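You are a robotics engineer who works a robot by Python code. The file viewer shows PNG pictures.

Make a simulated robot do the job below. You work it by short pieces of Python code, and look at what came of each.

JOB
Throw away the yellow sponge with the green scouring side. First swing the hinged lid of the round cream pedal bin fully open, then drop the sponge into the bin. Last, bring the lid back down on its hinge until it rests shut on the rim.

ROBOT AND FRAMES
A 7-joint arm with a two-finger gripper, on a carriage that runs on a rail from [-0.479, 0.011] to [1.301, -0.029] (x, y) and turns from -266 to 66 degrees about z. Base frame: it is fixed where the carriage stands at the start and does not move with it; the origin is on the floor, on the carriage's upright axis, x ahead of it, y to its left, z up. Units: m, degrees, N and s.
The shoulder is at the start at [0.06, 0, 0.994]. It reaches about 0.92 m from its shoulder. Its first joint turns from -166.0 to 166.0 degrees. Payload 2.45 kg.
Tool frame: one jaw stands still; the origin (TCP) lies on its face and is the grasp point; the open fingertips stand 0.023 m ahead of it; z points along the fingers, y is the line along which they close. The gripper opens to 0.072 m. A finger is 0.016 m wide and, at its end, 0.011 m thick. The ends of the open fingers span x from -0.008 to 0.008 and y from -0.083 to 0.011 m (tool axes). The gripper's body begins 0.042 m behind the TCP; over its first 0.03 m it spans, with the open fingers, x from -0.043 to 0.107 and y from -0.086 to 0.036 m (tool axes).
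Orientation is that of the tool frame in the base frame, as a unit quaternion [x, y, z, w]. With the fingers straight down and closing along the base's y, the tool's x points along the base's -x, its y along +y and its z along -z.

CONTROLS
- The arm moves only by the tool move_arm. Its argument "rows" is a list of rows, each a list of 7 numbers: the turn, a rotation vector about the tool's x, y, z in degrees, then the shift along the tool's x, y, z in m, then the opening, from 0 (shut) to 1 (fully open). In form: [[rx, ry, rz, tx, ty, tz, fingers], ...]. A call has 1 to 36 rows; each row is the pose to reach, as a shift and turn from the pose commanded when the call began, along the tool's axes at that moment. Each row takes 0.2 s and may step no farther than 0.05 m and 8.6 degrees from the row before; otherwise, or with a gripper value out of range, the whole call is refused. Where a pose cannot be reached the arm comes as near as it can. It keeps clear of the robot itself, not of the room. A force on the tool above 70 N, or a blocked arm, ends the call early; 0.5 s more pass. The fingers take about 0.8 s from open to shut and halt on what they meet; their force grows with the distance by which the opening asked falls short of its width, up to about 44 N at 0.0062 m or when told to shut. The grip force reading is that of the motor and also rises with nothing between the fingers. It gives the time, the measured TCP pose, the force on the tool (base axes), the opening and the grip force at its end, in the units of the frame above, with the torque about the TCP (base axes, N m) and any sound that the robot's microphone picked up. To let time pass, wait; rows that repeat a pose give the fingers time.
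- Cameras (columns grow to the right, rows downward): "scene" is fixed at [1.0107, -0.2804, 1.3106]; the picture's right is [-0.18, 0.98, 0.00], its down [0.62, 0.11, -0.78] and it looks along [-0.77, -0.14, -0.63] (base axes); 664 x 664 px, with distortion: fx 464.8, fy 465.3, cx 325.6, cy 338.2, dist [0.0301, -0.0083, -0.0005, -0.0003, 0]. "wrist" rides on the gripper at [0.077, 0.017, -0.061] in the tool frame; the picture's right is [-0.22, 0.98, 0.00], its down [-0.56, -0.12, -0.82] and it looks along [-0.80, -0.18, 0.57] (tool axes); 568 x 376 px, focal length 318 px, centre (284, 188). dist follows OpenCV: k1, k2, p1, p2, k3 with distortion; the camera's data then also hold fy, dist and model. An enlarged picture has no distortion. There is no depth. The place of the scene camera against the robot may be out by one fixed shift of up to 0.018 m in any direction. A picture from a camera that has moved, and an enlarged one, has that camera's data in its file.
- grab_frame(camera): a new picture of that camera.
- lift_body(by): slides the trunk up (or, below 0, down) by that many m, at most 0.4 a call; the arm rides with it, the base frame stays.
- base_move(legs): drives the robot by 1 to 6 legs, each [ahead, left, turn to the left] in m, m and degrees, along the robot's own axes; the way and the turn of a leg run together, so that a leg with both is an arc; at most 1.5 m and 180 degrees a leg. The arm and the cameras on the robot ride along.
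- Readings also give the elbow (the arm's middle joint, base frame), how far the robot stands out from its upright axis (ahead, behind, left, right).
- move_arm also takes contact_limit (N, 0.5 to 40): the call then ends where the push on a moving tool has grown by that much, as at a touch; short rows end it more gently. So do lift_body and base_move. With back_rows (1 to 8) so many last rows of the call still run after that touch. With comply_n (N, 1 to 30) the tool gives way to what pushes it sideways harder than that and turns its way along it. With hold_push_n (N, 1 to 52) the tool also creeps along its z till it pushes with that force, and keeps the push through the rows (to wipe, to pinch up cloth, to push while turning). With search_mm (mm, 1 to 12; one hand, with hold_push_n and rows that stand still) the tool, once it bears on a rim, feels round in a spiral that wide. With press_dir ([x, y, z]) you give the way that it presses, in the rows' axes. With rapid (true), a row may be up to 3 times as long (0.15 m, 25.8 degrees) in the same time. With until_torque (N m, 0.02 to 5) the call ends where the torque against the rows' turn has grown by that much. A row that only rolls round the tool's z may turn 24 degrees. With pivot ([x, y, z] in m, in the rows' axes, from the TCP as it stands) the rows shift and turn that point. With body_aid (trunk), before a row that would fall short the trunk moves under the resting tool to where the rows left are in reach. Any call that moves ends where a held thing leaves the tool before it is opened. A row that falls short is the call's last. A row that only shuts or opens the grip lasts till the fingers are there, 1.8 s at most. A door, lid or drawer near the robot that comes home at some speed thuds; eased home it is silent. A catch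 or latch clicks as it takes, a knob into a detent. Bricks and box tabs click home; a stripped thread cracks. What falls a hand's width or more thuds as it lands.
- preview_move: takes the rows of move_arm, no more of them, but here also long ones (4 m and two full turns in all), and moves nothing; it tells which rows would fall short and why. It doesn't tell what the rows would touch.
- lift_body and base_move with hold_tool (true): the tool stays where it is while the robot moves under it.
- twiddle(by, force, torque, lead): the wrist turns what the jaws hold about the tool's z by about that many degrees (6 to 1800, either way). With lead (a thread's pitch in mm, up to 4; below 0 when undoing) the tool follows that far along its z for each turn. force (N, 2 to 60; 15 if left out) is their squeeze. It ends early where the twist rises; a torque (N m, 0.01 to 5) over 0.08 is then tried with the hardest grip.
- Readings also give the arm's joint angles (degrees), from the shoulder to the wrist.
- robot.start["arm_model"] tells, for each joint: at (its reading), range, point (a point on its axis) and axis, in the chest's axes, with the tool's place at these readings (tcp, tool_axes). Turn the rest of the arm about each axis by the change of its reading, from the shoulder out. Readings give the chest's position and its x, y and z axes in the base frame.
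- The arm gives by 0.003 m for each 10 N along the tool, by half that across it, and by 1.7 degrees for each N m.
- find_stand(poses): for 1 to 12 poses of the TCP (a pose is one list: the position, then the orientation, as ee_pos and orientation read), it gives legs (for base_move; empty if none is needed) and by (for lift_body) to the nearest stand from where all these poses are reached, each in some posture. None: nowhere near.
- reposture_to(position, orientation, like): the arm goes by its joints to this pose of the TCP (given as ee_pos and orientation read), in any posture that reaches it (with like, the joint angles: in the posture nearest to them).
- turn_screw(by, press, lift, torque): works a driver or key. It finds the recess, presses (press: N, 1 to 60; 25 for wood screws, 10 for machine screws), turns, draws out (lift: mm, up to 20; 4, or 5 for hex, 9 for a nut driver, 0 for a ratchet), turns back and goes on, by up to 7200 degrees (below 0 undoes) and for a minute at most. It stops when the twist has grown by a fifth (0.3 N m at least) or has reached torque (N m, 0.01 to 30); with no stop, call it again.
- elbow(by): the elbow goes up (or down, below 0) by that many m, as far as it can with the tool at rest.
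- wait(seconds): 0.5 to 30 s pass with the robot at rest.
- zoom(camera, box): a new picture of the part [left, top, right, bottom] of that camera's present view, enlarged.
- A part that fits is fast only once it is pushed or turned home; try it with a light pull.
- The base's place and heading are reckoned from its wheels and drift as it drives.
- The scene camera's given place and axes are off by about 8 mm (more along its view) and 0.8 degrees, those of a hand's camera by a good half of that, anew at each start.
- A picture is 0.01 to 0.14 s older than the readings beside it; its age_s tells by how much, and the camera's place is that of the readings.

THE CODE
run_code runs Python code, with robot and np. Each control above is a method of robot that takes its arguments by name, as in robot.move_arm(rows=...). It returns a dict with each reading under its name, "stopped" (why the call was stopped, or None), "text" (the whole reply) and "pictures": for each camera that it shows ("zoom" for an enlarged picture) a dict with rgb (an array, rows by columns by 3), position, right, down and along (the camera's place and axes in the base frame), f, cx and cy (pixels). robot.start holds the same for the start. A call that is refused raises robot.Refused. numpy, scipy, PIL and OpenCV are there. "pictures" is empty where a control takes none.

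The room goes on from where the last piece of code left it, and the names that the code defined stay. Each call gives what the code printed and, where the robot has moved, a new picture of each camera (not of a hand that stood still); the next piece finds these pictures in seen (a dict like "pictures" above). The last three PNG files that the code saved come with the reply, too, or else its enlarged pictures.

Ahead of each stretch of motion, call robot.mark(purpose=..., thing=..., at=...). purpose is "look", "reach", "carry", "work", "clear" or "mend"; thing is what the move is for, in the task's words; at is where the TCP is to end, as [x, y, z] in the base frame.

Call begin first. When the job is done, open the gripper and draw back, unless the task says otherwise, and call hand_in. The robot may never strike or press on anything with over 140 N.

Request:
begin()

```text
The code runs in /workdir/runs/start0.
clock: 0.0
ee_pos: [-0.0292, -0.4013, 1.0645]
orientation: [0.0, 1.0, 0.0, -0.001]
ft_force: [-0.7, -0.5, -0.1]
ft_torque: [-0.01, -0.03, -0.01]
gripper_width: 0.0721
finger_force: 0.1
joint angles: [93.7, 11.3, -10.0, 110.9, -16.4, 68.1, -123.4]
elbow: [0.0455, -0.1172, 1.385]
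trunk travel left (down, up): [-0.477, 0.113]
robot x, y, heading: [-0.0007, -0.0026, -0.1]
stands out: [1.513, 0.691, 0.219, 0.487]
chest position: [-0.0008, -0.0005, 0.9936]
chest axes: [[1.0, 0.0, 0.0], [0.0, 1.0, 0.0], [0.0, 0.0, 1.0]]
at 0 s; pictures: scene, wrist
```

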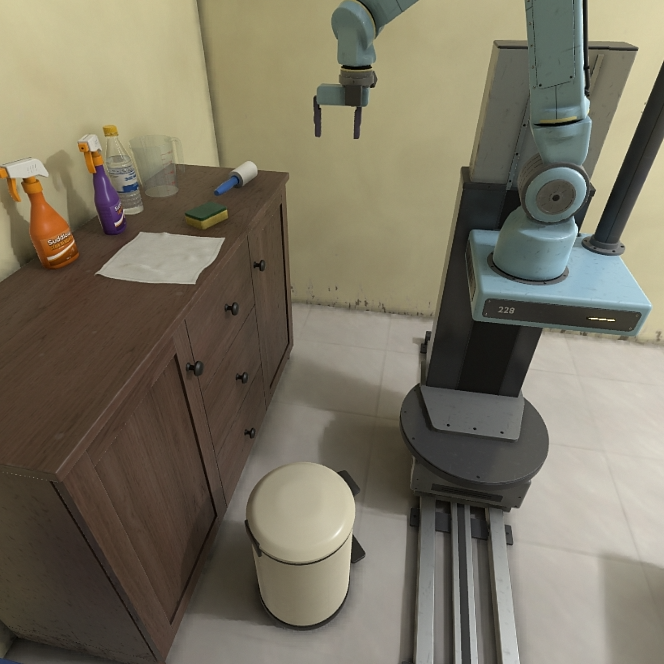

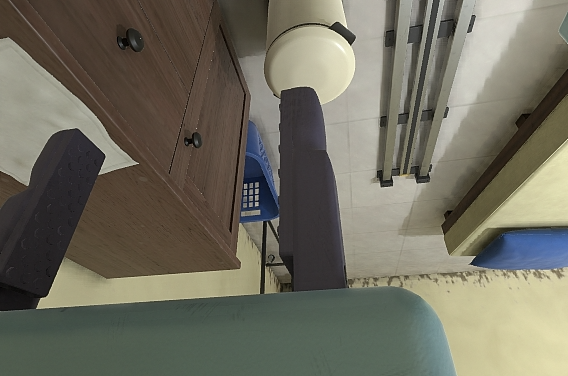

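```python
import json
s=robot.start
print({k:v for k,v in s.items() if k not in('pictures',)})
for k,p in s['pictures'].items():
    print(k,{a:b for a,b in p.items() if a!='rgb'})
z1=robot.zoom(camera='scene',box=[215,445,405,635])
z2=robot.zoom(camera='scene',box=[150,150,280,280])
z3=robot.zoom(camera='wrist',box=[230,0,400,120])
```

```text
{'stopped': None, 'text': 'clock: 0.0\nee_pos: [-0.0292, -0.4013, 1.0645]\norientation: [0.0, 1.0, 0.0, -0.001]\nft_force: [-0.7, -0.5, -0.1]\nft_torque: [-0.01, -0.03, -0.01]\ngripper_width: 0.0721\nfinger_force: 0.1\njoint angles: [93.7, 11.3, -10.0, 110.9, -16.4, 68.1, -123.4]\nelbow: [0.0455, -0.1172, 1.385]\ntrunk travel left (down, up): [-0.477, 0.113]\nrobot x, y, heading: [-0.0007, -0.0026, -0.1]\nstands out: [1.513, 0.691, 0.219, 0.487]\nchest position: [-0.0008, -0.0005, 0.9936]\nchest axes: [[1.0, 0.0, 0.0], [0.0, 1.0, 0.0], [0.0, 0.0, 1.0]]', 'clock': 0.0, 'ee_pos': [-0.0292, -0.4013, 1.0645], 'orientation': [0.0, 1.0, 0.0, -0.001], 'ft_force': [-0.7, -0.5, -0.1], 'ft_torque': [-0.01, -0.03, -0.01], 'gripper_width': 0.0721, 'finger_force': 0.1, 'joint angles': [93.7, 11.3, -10.0, 110.9, -16.4, 68.1, -123.4], 'elbow': [0.0455, -0.1172, 1.385], 'trunk travel left (down, up)': [-0.477, 0.113], 'robot x, y, heading': [-0.0007, -0.0026, -0.1], 'stands out': [1.513, 0.691, 0.219, 0.487], 'chest position': [-0.0008, -0.0005, 0.9936], 'chest axes': [[1.0, 0.0, 0.0], [0.0, 1.0, 0.0], [0.0, 0.0, 1.0]], 'arm_model': {'at': [93.7, 11.27, -9.96, 110.94, -16.38, 68.06, -123.35], 'range': [[-164.0, 164.0], [-84.0, 118.0], [-147.0, 147.0], [2.0, 147.0], [-164.0, 164.0], [-164.0, 164.0], [-172.0, 172.0]], 'point': [[0.06, 0.0, -0.1684], [0.06, 0.0, 0.0], [0.0585, -0.0237, 0.1194], [0.0459, -0.1156, 0.3907], [0.0199, -0.2207, 0.3681],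 [-0.0275, -0.4014, 0.2512], [-0.0275, -0.4014, 0.1812]], 'axis': [[0.0, 0.0, -1.0], [0.9979, -0.0646, 0.0], [-0.0126, -0.195, 0.9807], [0.9719, -0.233, -0.0338], [-0.215, -0.8201, -0.5303], [0.7233, -0.4761, -0.5002], [-0.0001, -0.0001, -1.0]], 'slides': [False, False, False, False, False, False, False], 'tcp': [-0.0275, -0.4014, 0.0696], 'tool_axes': [[-1.0, -0.0001, 0.0001], [-0.0001, 1.0, -0.0001], [-0.0001, -0.0001, -1.0]]}}
scene {'position': array([ 1.0107, -0.2804,  1.3106]), 'right': array([-0.1803,  0.9836,  0.    ]), 'down': array([ 0.6153,  0.1128, -0.7802]), 'along': array([-0.7674, -0.1406, -0.6256]), 'f': 464.8, 'cx': 325.6, 'cy': 338.2, 'fy': 465.3, 'dist': array([ 0.0301, -0.0083, -0.0005, -0.0003,  0.    ]), 'model': 'radial', 'age_s': 0.049}
wrist {'position': array([-0.1057, -0.3848,  1.1246]), 'right': array([2.168e-01, 9.763e-01, 2.000e-04]), 'down': array([ 0.5604, -0.1246,  0.8188]), 'along': array([ 0.7994, -0.1774, -0.574 ]), 'f': 318.3, 'cx': 284.0, 'cy': 188.0, 'age_s': 0.04}
at 0 s; pictures: 002_zoom.png, 003_zoom.png, 004_zoom.png
```

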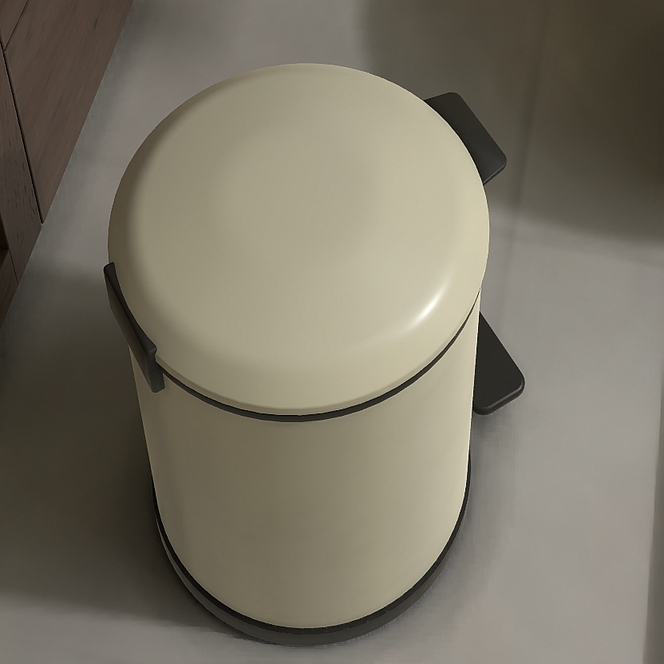

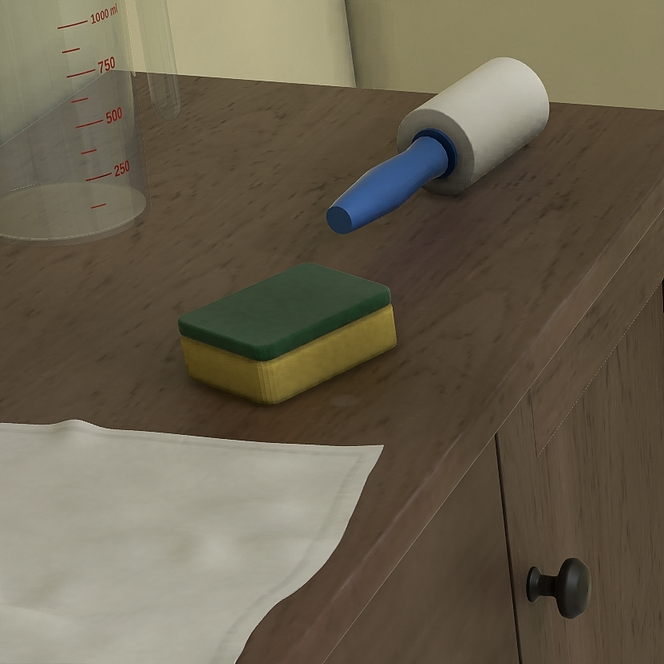

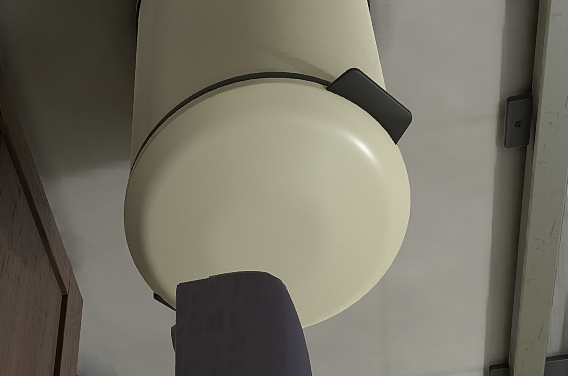

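```python
import cv2
from PIL import Image
from scipy.spatial.transform import Rotation as R
from scipy.optimize import least_squares
np.set_printoptions(precision=4,suppress=True)
def ray(p,u,v):
    fy=p.get('fy',p['f'])
    if 'dist' in p and p['dist'] is not None and np.any(p['dist']):
        K=np.array([[p['f'],0,p['cx']],[0,fy,p['cy']],[0,0,1]])
        x,y=cv2.undistortPoints(np.array([[[u,v]]],float),K,np.array(p['dist'],float))[0,0]
    else:
        x=(u-p['cx'])/p['f'];y=(v-p['cy'])/fy
    d=x*np.array(p['right'])+y*np.array(p['down'])+np.array(p['along'])
    return np.array(p['position']),d/np.linalg.norm(d)
def proj(p,X):
    X=np.atleast_2d(X)-np.array(p['position'])
    c=np.stack([X@p['right'],X@p['down'],X@p['along']],1)
    fy=p.get('fy',p['f'])
    K=np.array([[p['f'],0,p['cx']],[0,fy,p['cy']],[0,0,1]])
    d=np.array(p['dist'],float) if p.get('dist') is not None else np.zeros(5)
    return cv2.projectPoints(c,np.zeros(3),np.zeros(3),K,d)[0][:,0]
def tri(*obs):
    A=np.zeros((3,3));b=np.zeros(3);rs=[]
    for p,u,v in obs:
        o,d=ray(p,u,v);M=np.eye(3)-np.outer(d,d);A+=M;b+=M@o;rs.append((o,M))
    X=np.linalg.solve(A,b)
    return X,[round(float(np.linalg.norm(M@(X-o))),4) for o,M in rs]
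def onz(p,u,v,z):
    o,d=ray(p,u,v);return o+d*(z-o[2])/d[2]
Z1=z1['pictures']['zoom'];Z2=z2['pictures']['zoom'];Z3=z3['pictures']['zoom']
S0=s['pictures']['scene'];W0=s['pictures']['wrist']
for Z in (Z1,Z3):print({a:b for a,b in Z.items() if a!='rgb'})
print('tab corners',tri((Z1,457,91),(Z3,354,67)),tri((Z1,508,163),(Z3,413,115)))
print(tri((Z1,424,100),(Z3,327,88)),tri((Z1,484,183),(Z3,397,143)))
print('knobs',tri((S0,196,368),(W0,195,140)),tri((S0,234,309),(W0,134,40)))
print('cloth',tri((S0,195,284),(W0,139,163)))
print('corner top',tri((S0,57,477),(W0,240,265)))
z4=robot.zoom(camera='scene',box=[320,455,380,515])
z5=robot.zoom(camera='scene',box=[225,505,285,565])
z6=robot.zoom(camera='scene',box=[290,50,400,160])
```

```text
{'position': array([ 1.0107, -0.2804,  1.3106]), 'right': array([-0.1803,  0.9836,  0.    ]), 'down': array([ 0.6153,  0.1128, -0.7802]), 'along': array([-0.7674, -0.1406, -0.6256]), 'f': 1628.4, 'cx': 386.2, 'cy': -368.7, 'age_s': 0.049}
{'position': array([-0.1057, -0.3848,  1.1246]), 'right': array([0.2168, 0.9763, 0.0002]), 'down': array([ 0.5604, -0.1246,  0.8188]), 'along': array([ 0.7994, -0.1774, -0.574 ]), 'f': 997.3, 'cx': 186.9, 'cy': 589.1, 'age_s': 0.04}
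tab corners (array([ 0.3196, -0.3503,  0.3396]), [0.0058, 0.0058]) (array([ 0.3697, -0.3072,  0.339 ]), [0.0066, 0.0066])
(array([ 0.3315, -0.3724,  0.3399]), [0.0054, 0.0054]) (array([ 0.3897, -0.3212,  0.3419]), [0.0064, 0.0064])
knobs (array([ 0.3434, -0.681 ,  0.6458]), [0.0001, 0.0001]) (array([ 0.1154, -0.6776,  0.6408]), [0.0008, 0.0008])
cloth (array([ 0.2382, -0.7032,  0.7884]), [0.003, 0.003])
corner top (array([ 0.7131, -0.6938,  0.7838]), [0.0011, 0.0011])
at 0 s; pictures: 005_zoom.png, 006_zoom.png, 007_zoom.png
```

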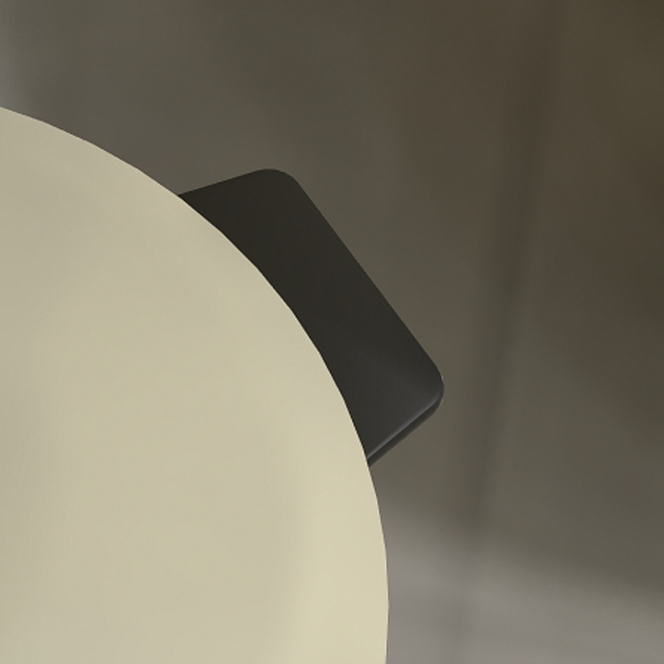

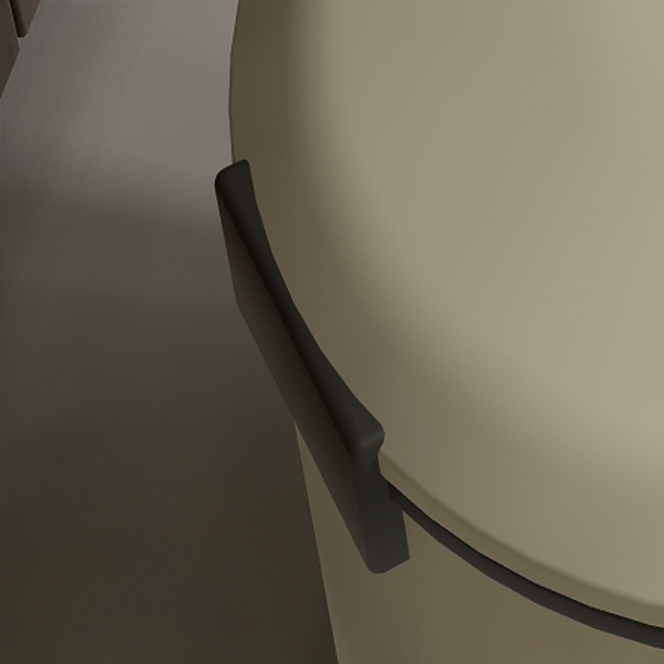

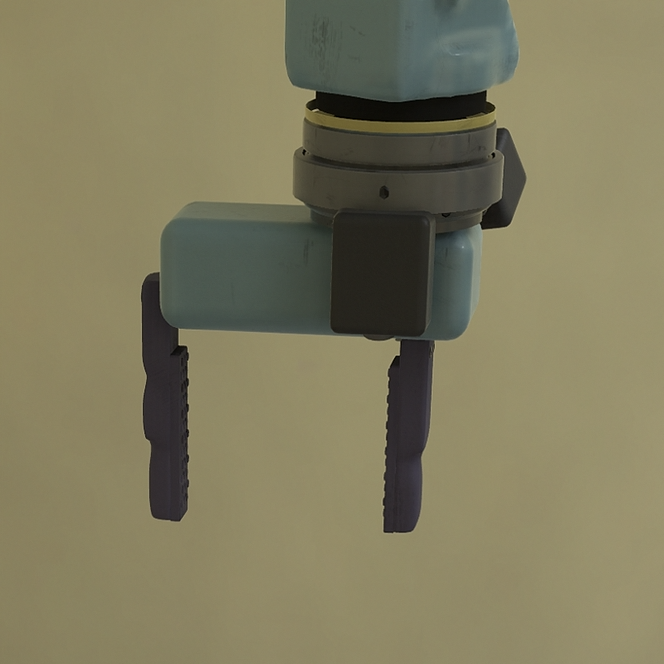

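```python
Z4=z4['pictures']['zoom'];Z5=z5['pictures']['zoom'];Z6=z6['pictures']['zoom']
t=np.array(s['ee_pos'])
print(proj(Z6,[t+[0.008,0,-0.023],t+[-0.008,0,-0.023],t+[0.008,-0.072,-0.023],t+[-0.008,-0.072,-0.023],t+[0.043,0,0.042]]))
# rim circle (top edge of black line)
pS=[(165,376),(200,397),(250,412),(300,415),(350,408),(400,386),(440,352),(470,312)]
pW=[(133,170),(150,137),(180,108),(220,85),(270,77),(320,83)]
def res(x):
    c=x[:2];z=x[2];r=x[3];o=[]
    for p,pts in((Z1,pS),(Z3,pW)):
        for u,v in pts:o.append(np.linalg.norm(onz(p,u,v,z)[:2]-c)-r)
    return o
f=least_squares(res,[0.43,-0.43,0.33,0.11]);print(f.x,f.fun)
# base circle at floor
pB=[(160,540),(185,590),(230,628),(300,645),(360,635),(410,606),(450,556)]
P=np.array([onz(Z1,u,v,0) for u,v in pB])
f2=least_squares(lambda x:np.linalg.norm(P[:,:2]-x[:2],axis=1)-x[2],[0.43,-0.43,0.11]);print(f2.x,f2.fun)
for z in (0.32,0.33,0.34,0.35):
    P=np.array([onz(Z1,u,v,z) for u,v in pS])
    f2=least_squares(lambda x:np.linalg.norm(P[:,:2]-x[:2],axis=1)-x[2],[0.43,-0.43,0.11]);print(z,f2.x)
    P=np.array([onz(Z3,u,v,z) for u,v in pW])
    f2=least_squares(lambda x:np.linalg.norm(P[:,:2]-x[:2],axis=1)-x[2],[0.43,-0.43,0.11]);print(' w',z,f2.x)
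for z in(0.34,0.35):print('hinge',onz(Z5,216,177,z),onz(Z5,360,452,z),onz(Z5,385,432,z))
print('sponge top',[onz(Z2,u,v,0.82) for u,v in[(175,320),(308,261),(393,288),(263,349)]])
print('sponge bot',[onz(Z2,u,v,0.787) for u,v in[(187,376),(399,345),(269,407)]])
print('board',[onz(S0,u,v,0.785) for u,v in[(57,477),(289,173)]])
print('pedal',[onz(Z1,u,v,0.02) for u,v in[(526,386),(480,417)]])
```

```text
[[408.603  466.8653]
 [414.4197 454.5161]
 [204.377  456.6477]
 [212.6433 444.549 ]
 [403.4215 282.496 ]]
[ 0.4392 -0.4405  0.3206  0.1193] [ 0.005   0.0024 -0.0005 -0.0021 -0.0018 -0.0016 -0.0017  0.0004 -0.002
 -0.0019 -0.0022  0.0002  0.0011  0.0045]
[ 0.4463 -0.4441  0.1245] [-0.0007  0.0007  0.0007 -0.0006 -0.0005  0.0001  0.0003]
0.32 [ 0.4278 -0.448   0.1302]
 w 0.32 [ 0.4461 -0.4345  0.126 ]
0.33 [ 0.4337 -0.4464  0.1289]
 w 0.33 [ 0.4392 -0.4339  0.1245]
0.34 [ 0.4396 -0.4447  0.1276]
 w 0.34 [ 0.4324 -0.4333  0.1229]
0.35 [ 0.4455 -0.443   0.1263]
 w 0.35 [ 0.4255 -0.4327  0.1213]
hinge [ 0.4936 -0.5591  0.34  ] [ 0.5434 -0.5138  0.34  ] [ 0.5387 -0.5102  0.34  ]
hinge [ 0.4989 -0.5562  0.35  ] [ 0.5482 -0.5114  0.35  ] [ 0.5436 -0.5078  0.35  ]
sponge top [array([-0.0239, -0.8325,  0.82  ]), array([-0.1054, -0.795 ,  0.82  ]), array([-0.0804, -0.7399,  0.82  ]), array([ 0.0002, -0.7768,  0.82  ])]
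sponge bot [array([-0.0306, -0.8356,  0.787 ]), array([-0.0851, -0.7429,  0.787 ]), array([-0.0047, -0.7814,  0.787 ])]
board [array([ 0.7143, -0.6914,  0.785 ]), array([-0.4479, -0.6674,  0.785 ])]
pedal [array([ 0.36  , -0.2855,  0.02  ]), array([ 0.3913, -0.3184,  0.02  ])]
at 0 s; pictures: none, as the robot has not moved
```

```python
am=s['arm_model']
AT=np.array(am['at']);PT=np.array(am['point']);AX=np.array(am['axis']);AX/=np.linalg.norm(AX,axis=1)[:,None]
RG=np.array(am['range']);T0=np.array(am['tcp']);R0=np.array(am['tool_axes']).T
def fk(q):
    Rm=np.eye(3);t=np.zeros(3);pts=[]
    for i in range(7):
        pts.append(Rm@PT[i]+t)
        Ri=cv2.Rodrigues(AX[i]*np.radians(q[i]-AT[i]))[0]
        t=Rm@(PT[i]-Ri@PT[i])+t;Rm=Rm@Ri
    return Rm@T0+t,Rm@R0,np.array(pts)
print(fk(np.zeros(7)))
for q4 in(2,10,20,30,40,147):
    p=fk([0,0,0,q4,0,0,0])[2];print(q4,np.linalg.norm(p[5]-p[1]))
Rt=R.from_quat(s['orientation']).as_matrix()
print('cam in tool',Rt.T@(W0['position']-t),Rt.T@W0['right'],Rt.T@W0['down'],Rt.T@W0['along'])
z7=robot.zoom(camera='wrist',box=[250,70,370,170]);Z7=z7['pictures']['zoom']
z8=robot.zoom(camera='wrist',box=[10,110,150,210]);Z8=z8['pictures']['zoom']
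print(proj(Z7,[t+Rt@np.array(v) for v in[(0.008,0,0.023),(-0.008,0,0.023),(0.008,0.011,0.023),(-0.008,0.011,0.023)]]))
print(proj(Z8,[t+Rt@np.array(v) for v in[(0.008,-0.0721,0.023),(-0.008,-0.0721,0.023),(0.008,-0.083,0.023),(-0.008,-0.083,0.023)]]))
z9=robot.zoom(camera='scene',box=[380,120,664,540]);Z9=z9['pictures']['zoom']
```

```text
(array([0.06  , 0.    , 0.9116]), array([[ 1.    ,  0.0003, -0.    ],
       [-0.0003,  1.    ,  0.    ],
       [ 0.    , -0.    ,  1.    ]]), array([[ 0.06  ,  0.    , -0.1684],
       [ 0.06  ,  0.    , -0.    ],
       [ 0.06  ,  0.    ,  0.1217],
       [ 0.0983,  0.    ,  0.4059],
       [ 0.06  ,  0.    ,  0.5097],
       [ 0.06  ,  0.    ,  0.73  ],
       [ 0.06  ,  0.    ,  0.8   ]]))
2 0.7312562170965845
10 0.7339525873148427
20 0.7323565564775079
30 0.7252559921127357
40 0.7127069951113058
147 0.29139800688145545
cam in tool [ 0.0766  0.0165 -0.0599] [-0.2168  0.9763 -0.0006] [-0.5588 -0.1246 -0.8199] [-0.8005 -0.1774  0.5724]
[[171.6036 129.9943]
 [208.3237 254.5649]
 [295.6442 108.2075]
 [319.3075 237.2717]]
[[324.8355 104.5762]
 [427.5759 204.7523]
 [230.4539 121.1537]
 [340.7974 218.2739]]
at 0 s; pictures: 008_zoom.png, 009_zoom.png, 010_zoom.png
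```

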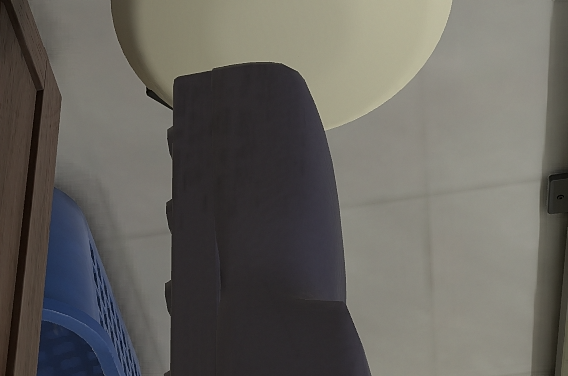

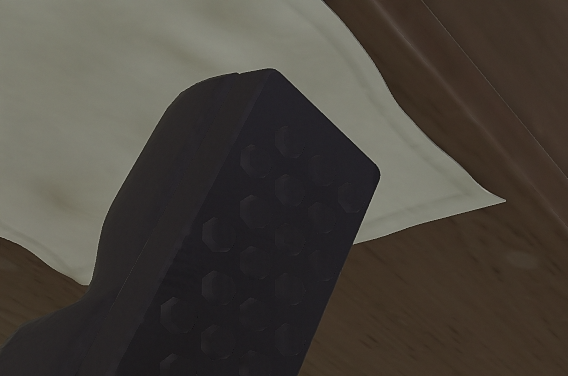

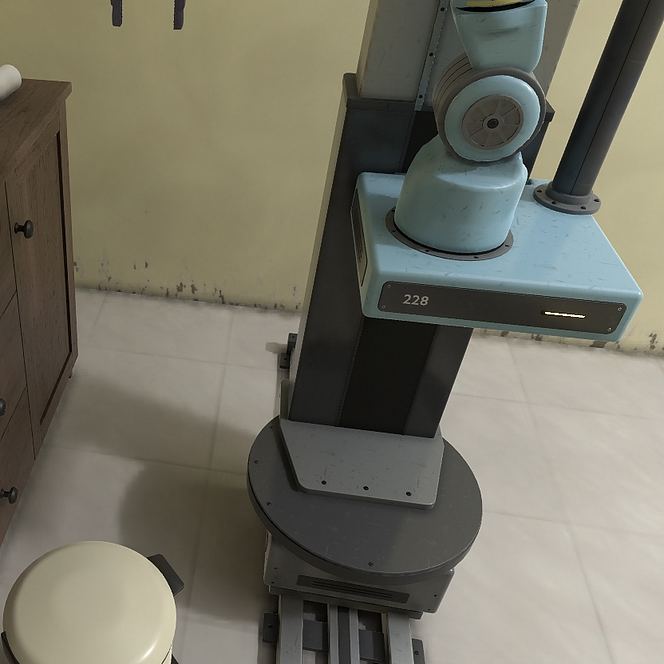

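```python
def zm(cam,box):
    return robot.zoom(camera=cam,box=box)['pictures']['zoom']
def zc(cam,u,v,h=40):
    if cam=='wrist':
        w=h*568/376;u=min(max(u,w),568-w);v=min(max(v,h),376-h)
        return zm(cam,[int(u-w),int(v-h),int(u+w),int(v+h)])
    u=min(max(u,h),664-h);v=min(max(v,h),664-h)
    return zm(cam,[int(u-h),int(v-h),int(u+h),int(v+h)])
A1=zm('scene',[160,270,280,390]);A2=zc('scene',57,477,50)
B1=zm('wrist',[60,15,270,160]);B2=zc('wrist',240,265,35)
Image.fromarray(np.hstack([A1['rgb'],A2['rgb']])).save('a.png')
Image.fromarray(np.hstack([B1['rgb'],B2['rgb']])).save('b.png')
A3=zm('scene',[385,370,565,550]);A4=zm('scene',[470,160,600,290])
Image.fromarray(np.hstack([A3['rgb'],A4['rgb']])).save('c.png')
```

```text
at 0 s; pictures: a.png, b.png, c.png
```

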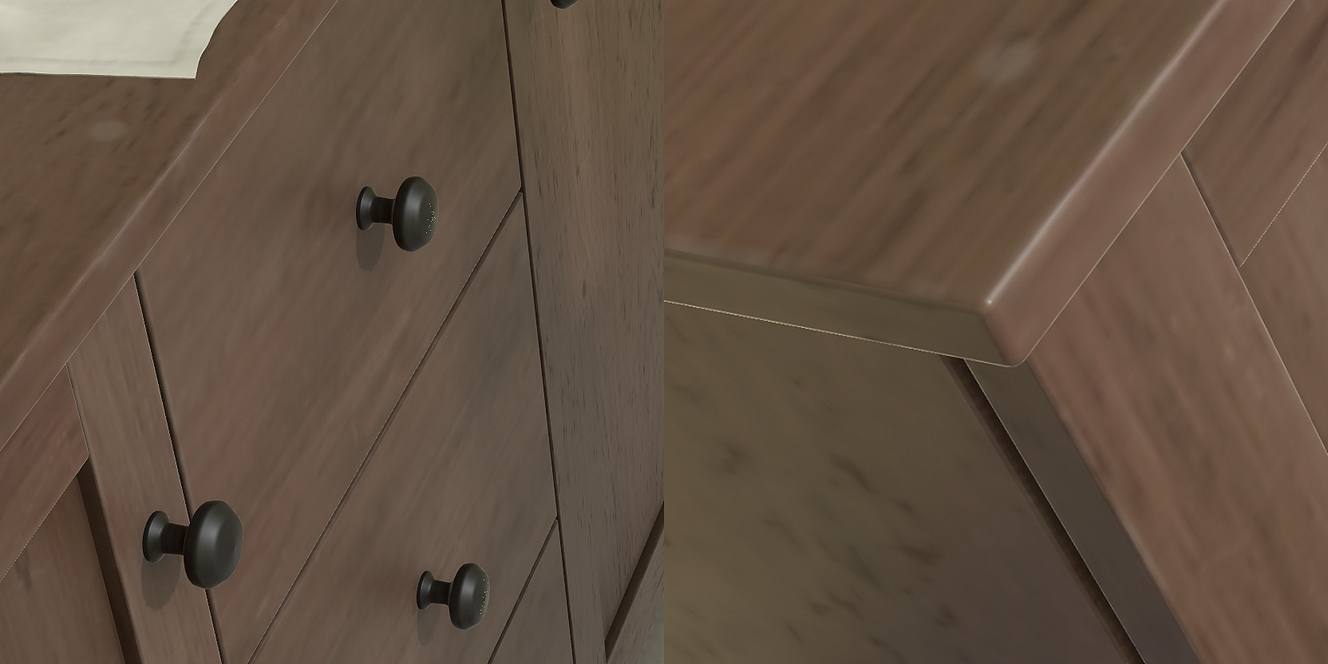

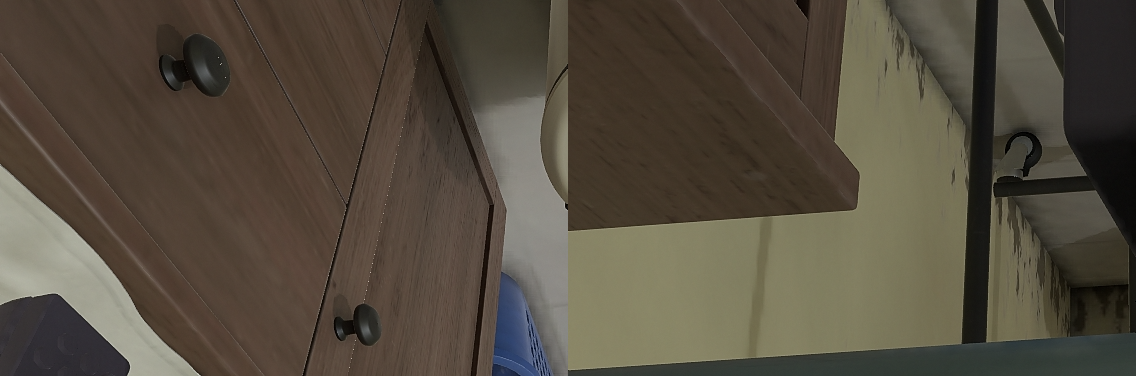

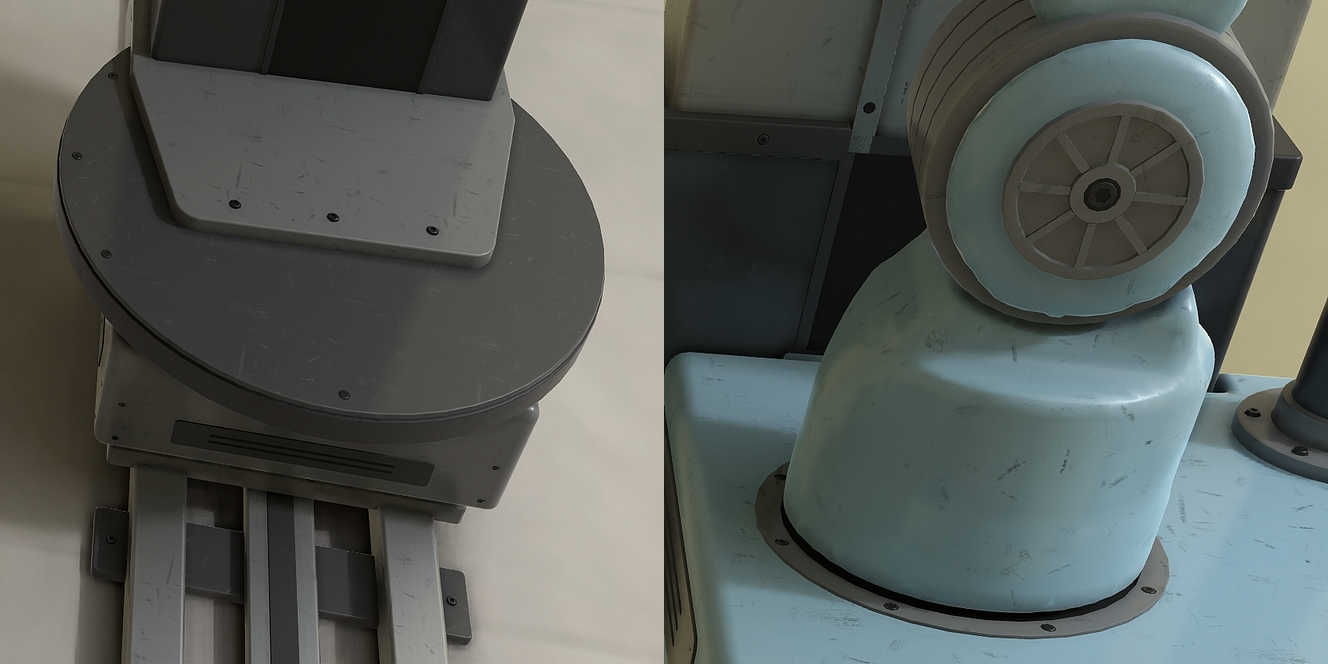

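```python
def corr(p,x,kind):
    # x: 3 shift,3 rot (rad). scene: base axes; wrist: camera axes
    q=dict(p);C=np.stack([p['right'],p['down'],p['along']],1)
    if kind=='s':
        q['position']=np.array(p['position'])+x[:3];C=R.from_rotvec(x[3:6]).as_matrix()@C
    else:
        q['position']=np.array(p['position'])+C@x[:3];C=C@R.from_rotvec(x[3:6]).as_matrix()
    q['right'],q['down'],q['along']=C.T
    return q
def kind(p): return 's' if np.linalg.norm(np.array(p['position'])-S0['position'])<1e-3 else 'w'
t_s=t.copy();Rt_s=Rt.copy()
TL=lambda v:t_s+Rt_s@np.array(v)
known=[(Z6,385,532,TL((-0.008,0,0.023))),(Z6,180,521,TL((-0.008,-0.0721,0.023))),
 (Z7,174,76,TL((0.008,0,0.023))),(Z8,273,67,TL((0.008,-0.0721,0.023))),(Z8,382,173,TL((-0.008,-0.0721,0.023)))]
pairs={'k1':[(A1,414,213),(B1,207,65)],'k2':[(A1,213,544),(B1,367,325)],'cloth':[(A1,195,78),(Z8,506,201)],
 'corner':[(A2,323,308),(B2,287,209)],'corner2':[(A2,352,367),(B2,291,174)],
 'tabA':[(Z4,283,164),(Z3,354,65)],'tabB':[(Z4,451,388),(Z3,414,114)]}
circs={'disc':(A3,[(128,48),(80,95),(58,165),(75,245),(130,314),(220,377),(320,408),(420,414),(520,388),(580,335),(604,260),(580,178),(530,117)],(-0.0007,-0.0015)),
 'flange':(A4,[(92,500),(105,548),(160,594),(250,626),(370,638),(460,620),(504,578)],(0.059,-0.0005))}
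def BA(show=True):
    names=list(pairs)
    X0=np.concatenate([tri(*pairs[n])[0] for n in names])
    def res(x):
        cs,cw=x[:6],x[6:12];C=lambda p:corr(p,cs if kind(p)=='s' else cw,kind(p))
        o=list(cs[:3]/0.012)+list(cs[3:]/np.radians(0.6))+list(cw[:3]/0.004)+list(cw[3:]/np.radians(0.4))
        for p,u,v,X in known:
            d=np.linalg.norm(X-p['position']);sg=np.hypot(0.001,0.0006/d)
            o+=list((proj(C(p),X)[0]-[u,v])/p['f']/sg)
        e=x[12:23]
        for (p,pts,c),(z,r) in zip(circs.values(),(e[0:2],e[2:4])):
            pc=C(p)
            o+=[(np.linalg.norm(onz(pc,u,v,z)[:2]-c)-r)/0.002 for u,v in pts]
        o+=list((proj(C(A4),np.array([0.059,-0.0005,0.9936])+e[4]*AX[1])[0]-[438,194])/A4['f']/0.002)
        for p,pts in((Z1,pS),(Z3,pW)):
            pc=C(p);o+=[(np.linalg.norm(onz(pc,u,v,e[7])[:2]-e[5:7])-e[8])/0.002 for u,v in pts]
        pc=C(Z1);o+=[(np.linalg.norm(onz(pc,u,v,0)[:2]-e[5:7])-e[9])/0.002 for u,v in pB]
        o.append(e[10])
        for i,n in enumerate(names):
            X=x[23+3*i:26+3*i]
            for p,u,v in pairs[n]:
                d=np.linalg.norm(X-p['position']);sg=np.hypot(0.0012,0.001/d)
                o+=list((proj(C(p),X)[0]-[u,v])/p['f']/sg)
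        return np.array(o)
    f=least_squares(res,np.concatenate([np.zeros(12),[0.2,0.22,0.83,0.09,0.08,0.44,-0.44,0.34,0.125,0.125,0],X0]),x_scale=0.01)
    x=f.x;cov=np.linalg.inv(f.jac.T@f.jac);sd=np.sqrt(np.diag(cov))
    out={n:x[23+3*i:26+3*i] for i,n in enumerate(names)}
    if show:
        print('cost',f.cost,len(f.fun),'max',np.abs(f.fun).max(),np.abs(f.fun).argmax());print('scene',x[:3],np.degrees(x[3:6]));print('wrist',x[6:9],np.degrees(x[9:12]));print('extra',x[12:23],sd[12:23])
        for i,n in enumerate(names):print(n,out[n],sd[23+3*i:26+3*i])
    return x,out
xb,PTS=BA()
CC=lambda p:corr(p,xb[:6] if kind(p)=='s' else xb[6:12],kind(p))
```

```text
cost 13.023297674179126 94 max 1.995732290550469 8
scene [0.0123 0.0048 0.0152] [ 0.1111  0.5069 -0.2443]
wrist [0.0002 0.0021 0.008 ] [-0.1022 -0.0704 -0.0983]
extra [ 0.2477  0.2165  0.8201  0.0832  0.0604  0.4393 -0.4361  0.3458  0.125
  0.1252 -0.    ] [0.0049 0.0009 0.0021 0.0012 0.006  0.003  0.003  0.006  0.0023 0.0021
 1.    ]
k1 [ 0.1145 -0.6662  0.6604] [0.0023 0.002  0.0025]
k2 [ 0.3402 -0.6711  0.6582] [0.0027 0.0025 0.0028]
cloth [ 0.2344 -0.6964  0.8011] [0.0023 0.0021 0.0021]
corner [ 0.713  -0.6926  0.7981] [0.003  0.0038 0.004 ]
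corner2 [ 0.7138 -0.6927  0.779 ] [0.003  0.0038 0.004 ]
tabA [ 0.3175 -0.3483  0.3528] [0.0033 0.0026 0.0037]
tabB [ 0.3676 -0.3045  0.3521] [0.0033 0.0027 0.0038]
at 0 s; pictures: none, as the robot has not moved
```

```python
Cb=xb[17:19];ang=np.radians(131.3);uF=np.array([np.cos(ang),np.sin(ang),0]);aH=np.array([uF[1],-uF[0],0])
loc=lambda X:np.array([(X[:2]-Cb)@uF[:2],(X[:2]-Cb)@aH[:2],X[2]])
for z in(0.35,0.36,0.37):print('hinge',[loc(onz(CC(Z5),u,v,z)) for u,v in[(213,174),(360,456),(387,436),(247,158)]])
print('tab',loc(PTS['tabA']),loc(PTS['tabB']))
A5=zm('scene',[176,188,236,248])
for z in(0.83,0.835):print('sponge top',[onz(CC(Z2),u,v,z) for u,v in[(175,320),(308,261),(393,288),(263,349)]])
print('sponge bot',[onz(CC(Z2),u,v,0.80) for u,v in[(187,376),(399,345),(269,407)]])
print('shelf',[onz(CC(Z9),u,v,0.82) for u,v in[(358,172),(370,282),(643,294)]])
print('pole',onz(CC(Z9),566,196,0.83))
print('roller',onz(CC(Z2),339,220,0.82),onz(CC(Z2),435,152,0.826),onz(CC(Z2),520,95,0.826))
print('jug',onz(CC(S0),161,191,0.80),'bottle',onz(CC(S0),131,208,0.80),onz(CC(S0),116,228,0.80),onz(CC(S0),60,260,0.80))
print('cloth',onz(CC(Z2),384,445,0.80),onz(CC(S0),141,232,0.80))
H=np.array([*(Cb-0.128*uF[:2]),0.349])
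def lidpose(th,psi=0,back=0,dn=0,rt=0.150):
    # th lid angle; psi yaw of approach in tab plane
    z=-uF*np.cos(np.radians(psi))-aH*np.sin(np.radians(psi));y=np.array([0,0,-1.]);M=np.stack([np.cross(y,z),y,z],1)
    tip=np.array([*(Cb+(rt-0.023)*uF[:2]),0.346-dn]);p=tip-z*(0.023+back)
    Q=R.from_rotvec(aH*np.radians(th)).as_matrix()
    return H+Q@(p-H),Q@M
for th in(0,45,90,105):print(lidpose(th)[0])
P7=lambda p,M:list(map(float,p))+list(map(float,R.from_matrix(M).as_quat()))
print(robot.find_stand(poses=[P7(*lidpose(0,back=0.06))]+[P7(*lidpose(th)) for th in(0,30,60,90,110)])['text'])
```

```text
hinge [array([-0.1221, -0.0391,  0.35  ]), array([-0.1214,  0.0307,  0.35  ]), array([-0.1151,  0.0298,  0.35  ]), array([-0.1147, -0.0388,  0.35  ])]
hinge [array([-0.1236, -0.0332,  0.36  ]), array([-0.1228,  0.036 ,  0.36  ]), array([-0.1167,  0.035 ,  0.36  ]), array([-0.1163, -0.0329,  0.36  ])]
hinge [array([-0.125 , -0.0272,  0.37  ]), array([-0.1243,  0.0413,  0.37  ]), array([-0.1182,  0.0403,  0.37  ]), array([-0.1178, -0.0269,  0.37  ])]
tab [ 0.1463 -0.0336  0.3528] [0.1462 0.0329 0.3521]
sponge top [array([-0.0469, -0.8374,  0.83  ]), array([-0.1324, -0.7994,  0.83  ]), array([-0.1063, -0.7427,  0.83  ]), array([-0.0218, -0.7802,  0.83  ])]
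sponge top [array([-0.0362, -0.8318,  0.835 ]), array([-0.1208, -0.7941,  0.835 ]), array([-0.0949, -0.738 ,  0.835 ]), array([-0.0113, -0.7751,  0.835 ])]
sponge bot [array([-0.0463, -0.8365,  0.8   ]), array([-0.103 , -0.7422,  0.8   ]), array([-0.0195, -0.7812,  0.8   ])]
shelf [array([-0.1049, -0.1103,  0.82  ]), array([ 0.214 , -0.1154,  0.82  ]), array([0.181 , 0.2091, 0.82  ])]
pole [-0.0558  0.1803  0.83  ]
roller [-0.2153 -0.8146  0.82  ] [-0.3131 -0.7907  0.826 ] [-0.4196 -0.7713  0.826 ]
jug [-0.2477 -1.0038  0.8   ] bottle [-0.1128 -1.0283  0.8   ] [ 0.013  -1.0024  0.8   ] [ 0.1921 -1.0384  0.8   ]
cloth [ 0.0105 -0.7098  0.8   ] [ 0.0222 -0.9292  0.8   ]
[ 0.3403 -0.3234  0.346 ]
[ 0.3927 -0.383   0.5435]
[ 0.5218 -0.53    0.627 ]
[ 0.5694 -0.5841  0.6183]
legs: [[0.4498, -0.01, 0.0], [0.0, 0.0, -15.0]]
by: -0.2
at 0 s; pictures: scene, wrist, 017_zoom.png
```

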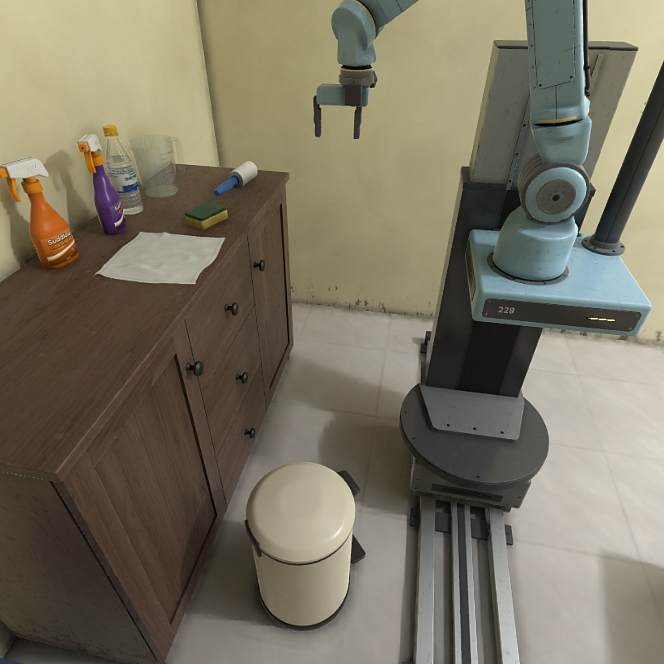

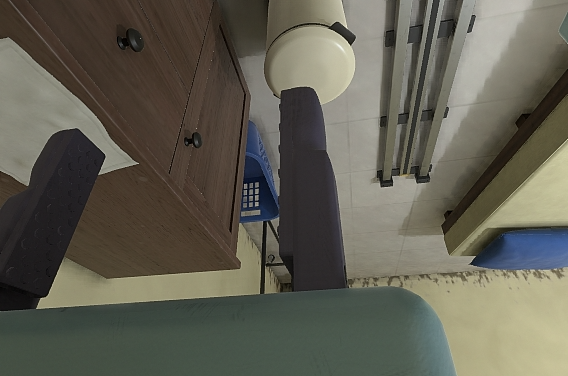

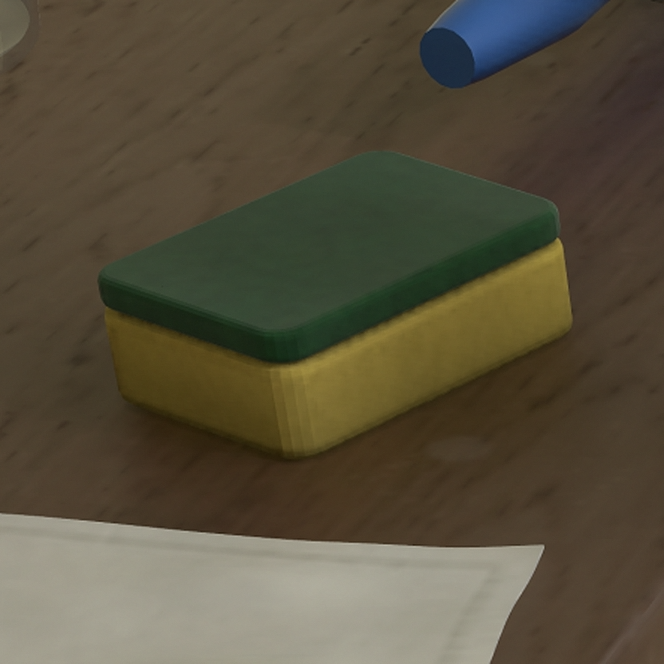

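```python
print([loc(onz(CC(Z3),u,v,0.3525)) for u,v in[(327,89),(365,110),(397,143)]])
def jac(q):
    Rm=np.eye(3);t=np.zeros(3);pts=[];ax=[]
    for i in range(7):
        pts.append(Rm@PT[i]+t);ax.append(Rm@AX[i])
        Ri=cv2.Rodrigues(AX[i]*np.radians(q[i]-AT[i]))[0]
        t=Rm@(PT[i]-Ri@PT[i])+t;Rm=Rm@Ri
    p=Rm@T0+t;pts=np.array(pts);ax=np.array(ax)
    return p,Rm@R0,pts,np.vstack([np.cross(ax,p-pts).T,ax.T*0.3])
def chest(bx,hd,zt):
    return np.array([bx,-0.0225*bx,zt]),R.from_euler('z',hd,degrees=True).as_matrix()
def ik(q,p,M,ch,n=40):
    c,Rc=ch;p=Rc.T@(p-c);M=Rc.T@M;q=np.array(q,float)
    for k in range(n):
        pp,MM,pts,J=jac(q)
        e=np.concatenate([p-pp,0.3*R.from_matrix(M@MM.T).as_rotvec()])
        if np.linalg.norm(e)<2e-4:break
        for it in range(3):
            dq=np.degrees(J.T@np.linalg.solve(J@J.T+1e-4*np.eye(6),e))
            bad=((q<=RG[:,0]+1e-6)&(dq<0))|((q>=RG[:,1]-1e-6)&(dq>0))
            if not bad.any():break
            J=J.copy();J[:,bad]=0
        dq*=min(1,10/np.abs(dq).max());q=np.clip(q+dq,RG[:,0],RG[:,1])
    return q,np.linalg.norm(e),(Rc@pts.T).T+c,pts
from scipy.spatial.transform import Slerp
def line(a,b,n):
    sl=Slerp([0,1],R.from_matrix([a[1],b[1]]))
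    return [(a[0]+(b[0]-a[0])*k/n,sl(k/n).as_matrix()) for k in range(1,n+1)]
def boxd(P,lo,hi): return np.linalg.norm(np.maximum(0,np.maximum(np.array(lo)-P,P-np.array(hi))),axis=1).min()
def sim(q,path,ch,every=1):
    for i,(p,M) in enumerate(path):
        q,e,W,L=ik(q,p,M,ch)
        seg=lambda A,a,b,s0=0:np.array([A[a]+(A[b]-A[a])*k for k in np.linspace(s0,1,10)])
        A=np.vstack([seg(L,1,3,0.4),seg(L,4,5),seg(L,5,6)]);B=np.vstack([seg(W,1,3,0.4),seg(W,4,5),seg(W,5,6)])
        if i%every==0 or i==len(path)-1:print(i,np.round(q),'err %.3f'%e,'elb',W[3].round(2),'wr',W[5].round(2),'shelf %.2f'%boxd(A,[-0.11,-0.115,-0.24],[0.21,0.215,-0.17]),'col %.2f'%boxd(A,[-0.25,-0.14,-1],[-0.1,0.14,0.4]),'board %.2f'%boxd(B,[-0.47,-1.2,0],[0.715,-0.68,0.8]))
    return q
q0=np.array(s['joint angles'])
for bx,hd,zt in[(0.45,-15,0.79),(0.45,-45,0.79),(0.5,-70,0.79)]:
    print('stand',bx,hd,zt);ch=chest(bx,hd,zt);p,M,_=fk(q0);a=(ch[0]+ch[1]@p,ch[1]@M)
    q=sim(q0,line(a,lidpose(0,back=0.06),16),ch,5)
    q=sim(q,[lidpose(th) for th in range(0,111,5)],ch,4)
```

```text
[array([ 0.1199, -0.0375,  0.3525]), array([ 0.1253, -0.0014,  0.3525]), array([0.1206, 0.0396, 0.3525])]
stand 0.45 -15 0.79
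0 [  97.   11.   -9.  118.   -7.   55. -128.] err 0.000 elb [ 0.46 -0.13  1.18] wr [ 0.31 -0.37  1.01] shelf 0.33 col 0.13 board 0.34
5 [ 164.   42.   55.  141.   35.   -3. -172.] err 0.001 elb [ 0.22 -0.06  1.07] wr [ 0.27 -0.25  0.82] shelf 0.24 col 0.00 board 0.39
10 [ 164.   82.   46.  132.   -5.  -16. -172.] err 0.095 elb [ 0.1  -0.06  0.82] wr [ 0.27 -0.25  0.61] shelf 0.15 col 0.00 board 0.39
15 [ 164.  103.   37.  121.  -44.  -16. -172.] err 0.213 elb [ 0.12 -0.06  0.67] wr [ 0.31 -0.23  0.47] shelf 0.11 col 0.00 board 0.40
0 [ 164.  110.   43.  117.  -45.  -11. -172.] err 0.178 elb [ 0.14 -0.06  0.63] wr [ 0.32 -0.26  0.46] shelf 0.08 col 0.00 board 0.37
4 [ 164.   95.   43.  127.  -35.  -11. -172.] err 0.079 elb [ 0.11 -0.06  0.73] wr [ 0.29 -0.25  0.54] shelf 0.14 col 0.00 board 0.38
8 [ 157.   75.   45.  135.  -23.  -13. -164.] err 0.000 elb [ 0.12 -0.11  0.87] wr [ 0.29 -0.27  0.64] shelf 0.17 col 0.00 board 0.37
12 [ 128.   49.   37.  134.   -2.   -9. -154.] err 0.000 elb [ 0.26 -0.24  1.03] wr [ 0.37 -0.36  0.75] shelf 0.27 col 0.06 board 0.30
16 [  86.   39.    8.  118.    2.   19. -148.] err 0.000 elb [ 0.46 -0.31  1.08] wr [ 0.47 -0.47  0.8 ] shelf 0.29 col 0.17 board 0.20
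20 [  63.   49.   -8.   91.  -14.   56. -141.] err 0.000 elb [ 0.57 -0.35  1.03] wr [ 0.57 -0.59  0.8 ] shelf 0.26 col 0.22 board 0.09
22 [  58.   59.  -11.   73.  -23.   77. -143.] err 0.000 elb [ 0.61 -0.38  0.97] wr [ 0.63 -0.65  0.78] shelf 0.24 col 0.23 board 0.03
stand 0.45 -45 0.79
0 [  97.   11.   -8.  118.   -6.   57. -130.] err 0.000 elb [ 0.4  -0.12  1.18] wr [ 0.16 -0.26  1.01] shelf 0.33 col 0.14 board 0.44
5 [ 156.   43.   54.  140.   30.    6. -172.] err 0.000 elb [0.21 0.02 1.07] wr [ 0.18 -0.17  0.81] shelf 0.25 col 0.00 board 0.47
10 [ 164.   90.   49.  132.  -24.    4. -172.] err 0.025 elb [0.12 0.12 0.77] wr [ 0.19 -0.15  0.59] shelf 0.14 col 0.00 board 0.47
15 [ 164.  118.   47.  119.  -68.   21. -172.] err 0.145 elb [0.18 0.09 0.58] wr [ 0.25 -0.2   0.45] shelf 0.05 col 0.00 board 0.42
0 [ 164.  118.   45.  122.  -67.   16. -172.] err 0.121 elb [0.18 0.09 0.58] wr [ 0.27 -0.2   0.46] shelf 0.05 col 0.00 board 0.43
4 [ 164.  114.   52.  125.  -71.   26. -171.] err 0.000 elb [0.16 0.1  0.6 ] wr [ 0.24 -0.21  0.5 ] shelf 0.07 col 0.00 board 0.42
8 [ 121.   70.   35.  140.  -42.  -26. -139.] err 0.000 elb [ 0.12 -0.17  0.9 ] wr [ 0.29 -0.27  0.64] shelf 0.18 col 0.08 board 0.37
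12 [  94.   47.   32.  140.  -16.  -16. -134.] err 0.000 elb [ 0.27 -0.28  1.05] wr [ 0.37 -0.36  0.75] shelf 0.20 col 0.16 board 0.30
16 [  59.   37.   14.  124.  -10.   15. -132.] err 0.000 elb [ 0.43 -0.32  1.09] wr [ 0.47 -0.47  0.8 ] shelf 0.27 col 0.22 board 0.20
20 [  37.   47.    1.   97.  -22.   52. -130.] err 0.000 elb [ 0.54 -0.37  1.04] wr [ 0.57 -0.59  0.8 ] shelf 0.27 col 0.26 board 0.09
22 [  31.   56.   -2.   80.  -29.   73. -134.] err 0.000 elb [ 0.58 -0.4   0.99] wr [ 0.63 -0.65  0.78] shelf 0.25 col 0.28 board 0.03
stand 0.5 -70 0.79
0 [  97.   11.   -8.  117.   -6.   58. -132.] err 0.000 elb [ 0.41 -0.09  1.18] wr [ 0.13 -0.11  1.01] shelf 0.33 col 0.14 board 0.58
5 [ 150.   42.   51.  138.   24.   16. -172.] err 0.000 elb [0.28 0.1  1.07] wr [ 0.18 -0.07  0.81] shelf 0.26 col 0.00 board 0.57
10 [ 159.   95.   53.  128.  -35.   22. -172.] err 0.000 elb [0.23 0.21 0.73] wr [ 0.19 -0.07  0.58] shelf 0.14 col 0.00 board 0.55
15 [ 164.  118.   48.  126.  -78.   36. -172.] err 0.156 elb [0.29 0.2  0.58] wr [ 0.26 -0.11  0.48] shelf 0.05 col 0.00 board 0.51
0 [ 164.  118.   43.  129.  -78.   31. -172.] err 0.156 elb [0.3  0.2  0.57] wr [ 0.29 -0.12  0.48] shelf 0.05 col 0.00 board 0.51
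4 [ 146.  118.   57.  123.  -77.   38. -172.] err 0.006 elb [0.22 0.11 0.58] wr [ 0.24 -0.21  0.51] shelf 0.05 col 0.00 board 0.42
8 [ 126.  100.   65.  139. -118.   37. -109.] err 0.000 elb [0.13 0.01 0.71] wr [ 0.29 -0.27  0.64] shelf 0.14 col 0.07 board 0.37
12 [ 103.   88.   79.  140. -124.   62.  -87.] err 0.000 elb [ 0.12 -0.15  0.8 ] wr [ 0.37 -0.36  0.75] shelf 0.17 col 0.14 board 0.30
16 [  79.   76.   81.  126. -110.   78.  -87.] err 0.000 elb [ 0.2  -0.3   0.88] wr [ 0.47 -0.47  0.8 ] shelf 0.21 col 0.21 board 0.20
20 [  55.   72.   72.  101. -100.   94. -100.] err 0.000 elb [ 0.33 -0.41  0.91] wr [ 0.57 -0.59  0.8 ] shelf 0.22 col 0.26 board 0.09
22 [  43.   72.   64.   86.  -97.  104. -111.] err 0.000 elb [ 0.4  -0.44  0.9 ] wr [ 0.63 -0.65  0.78] shelf 0.21 col 0.28 board 0.03
at 0 s; pictures: none, as the robot has not moved
```

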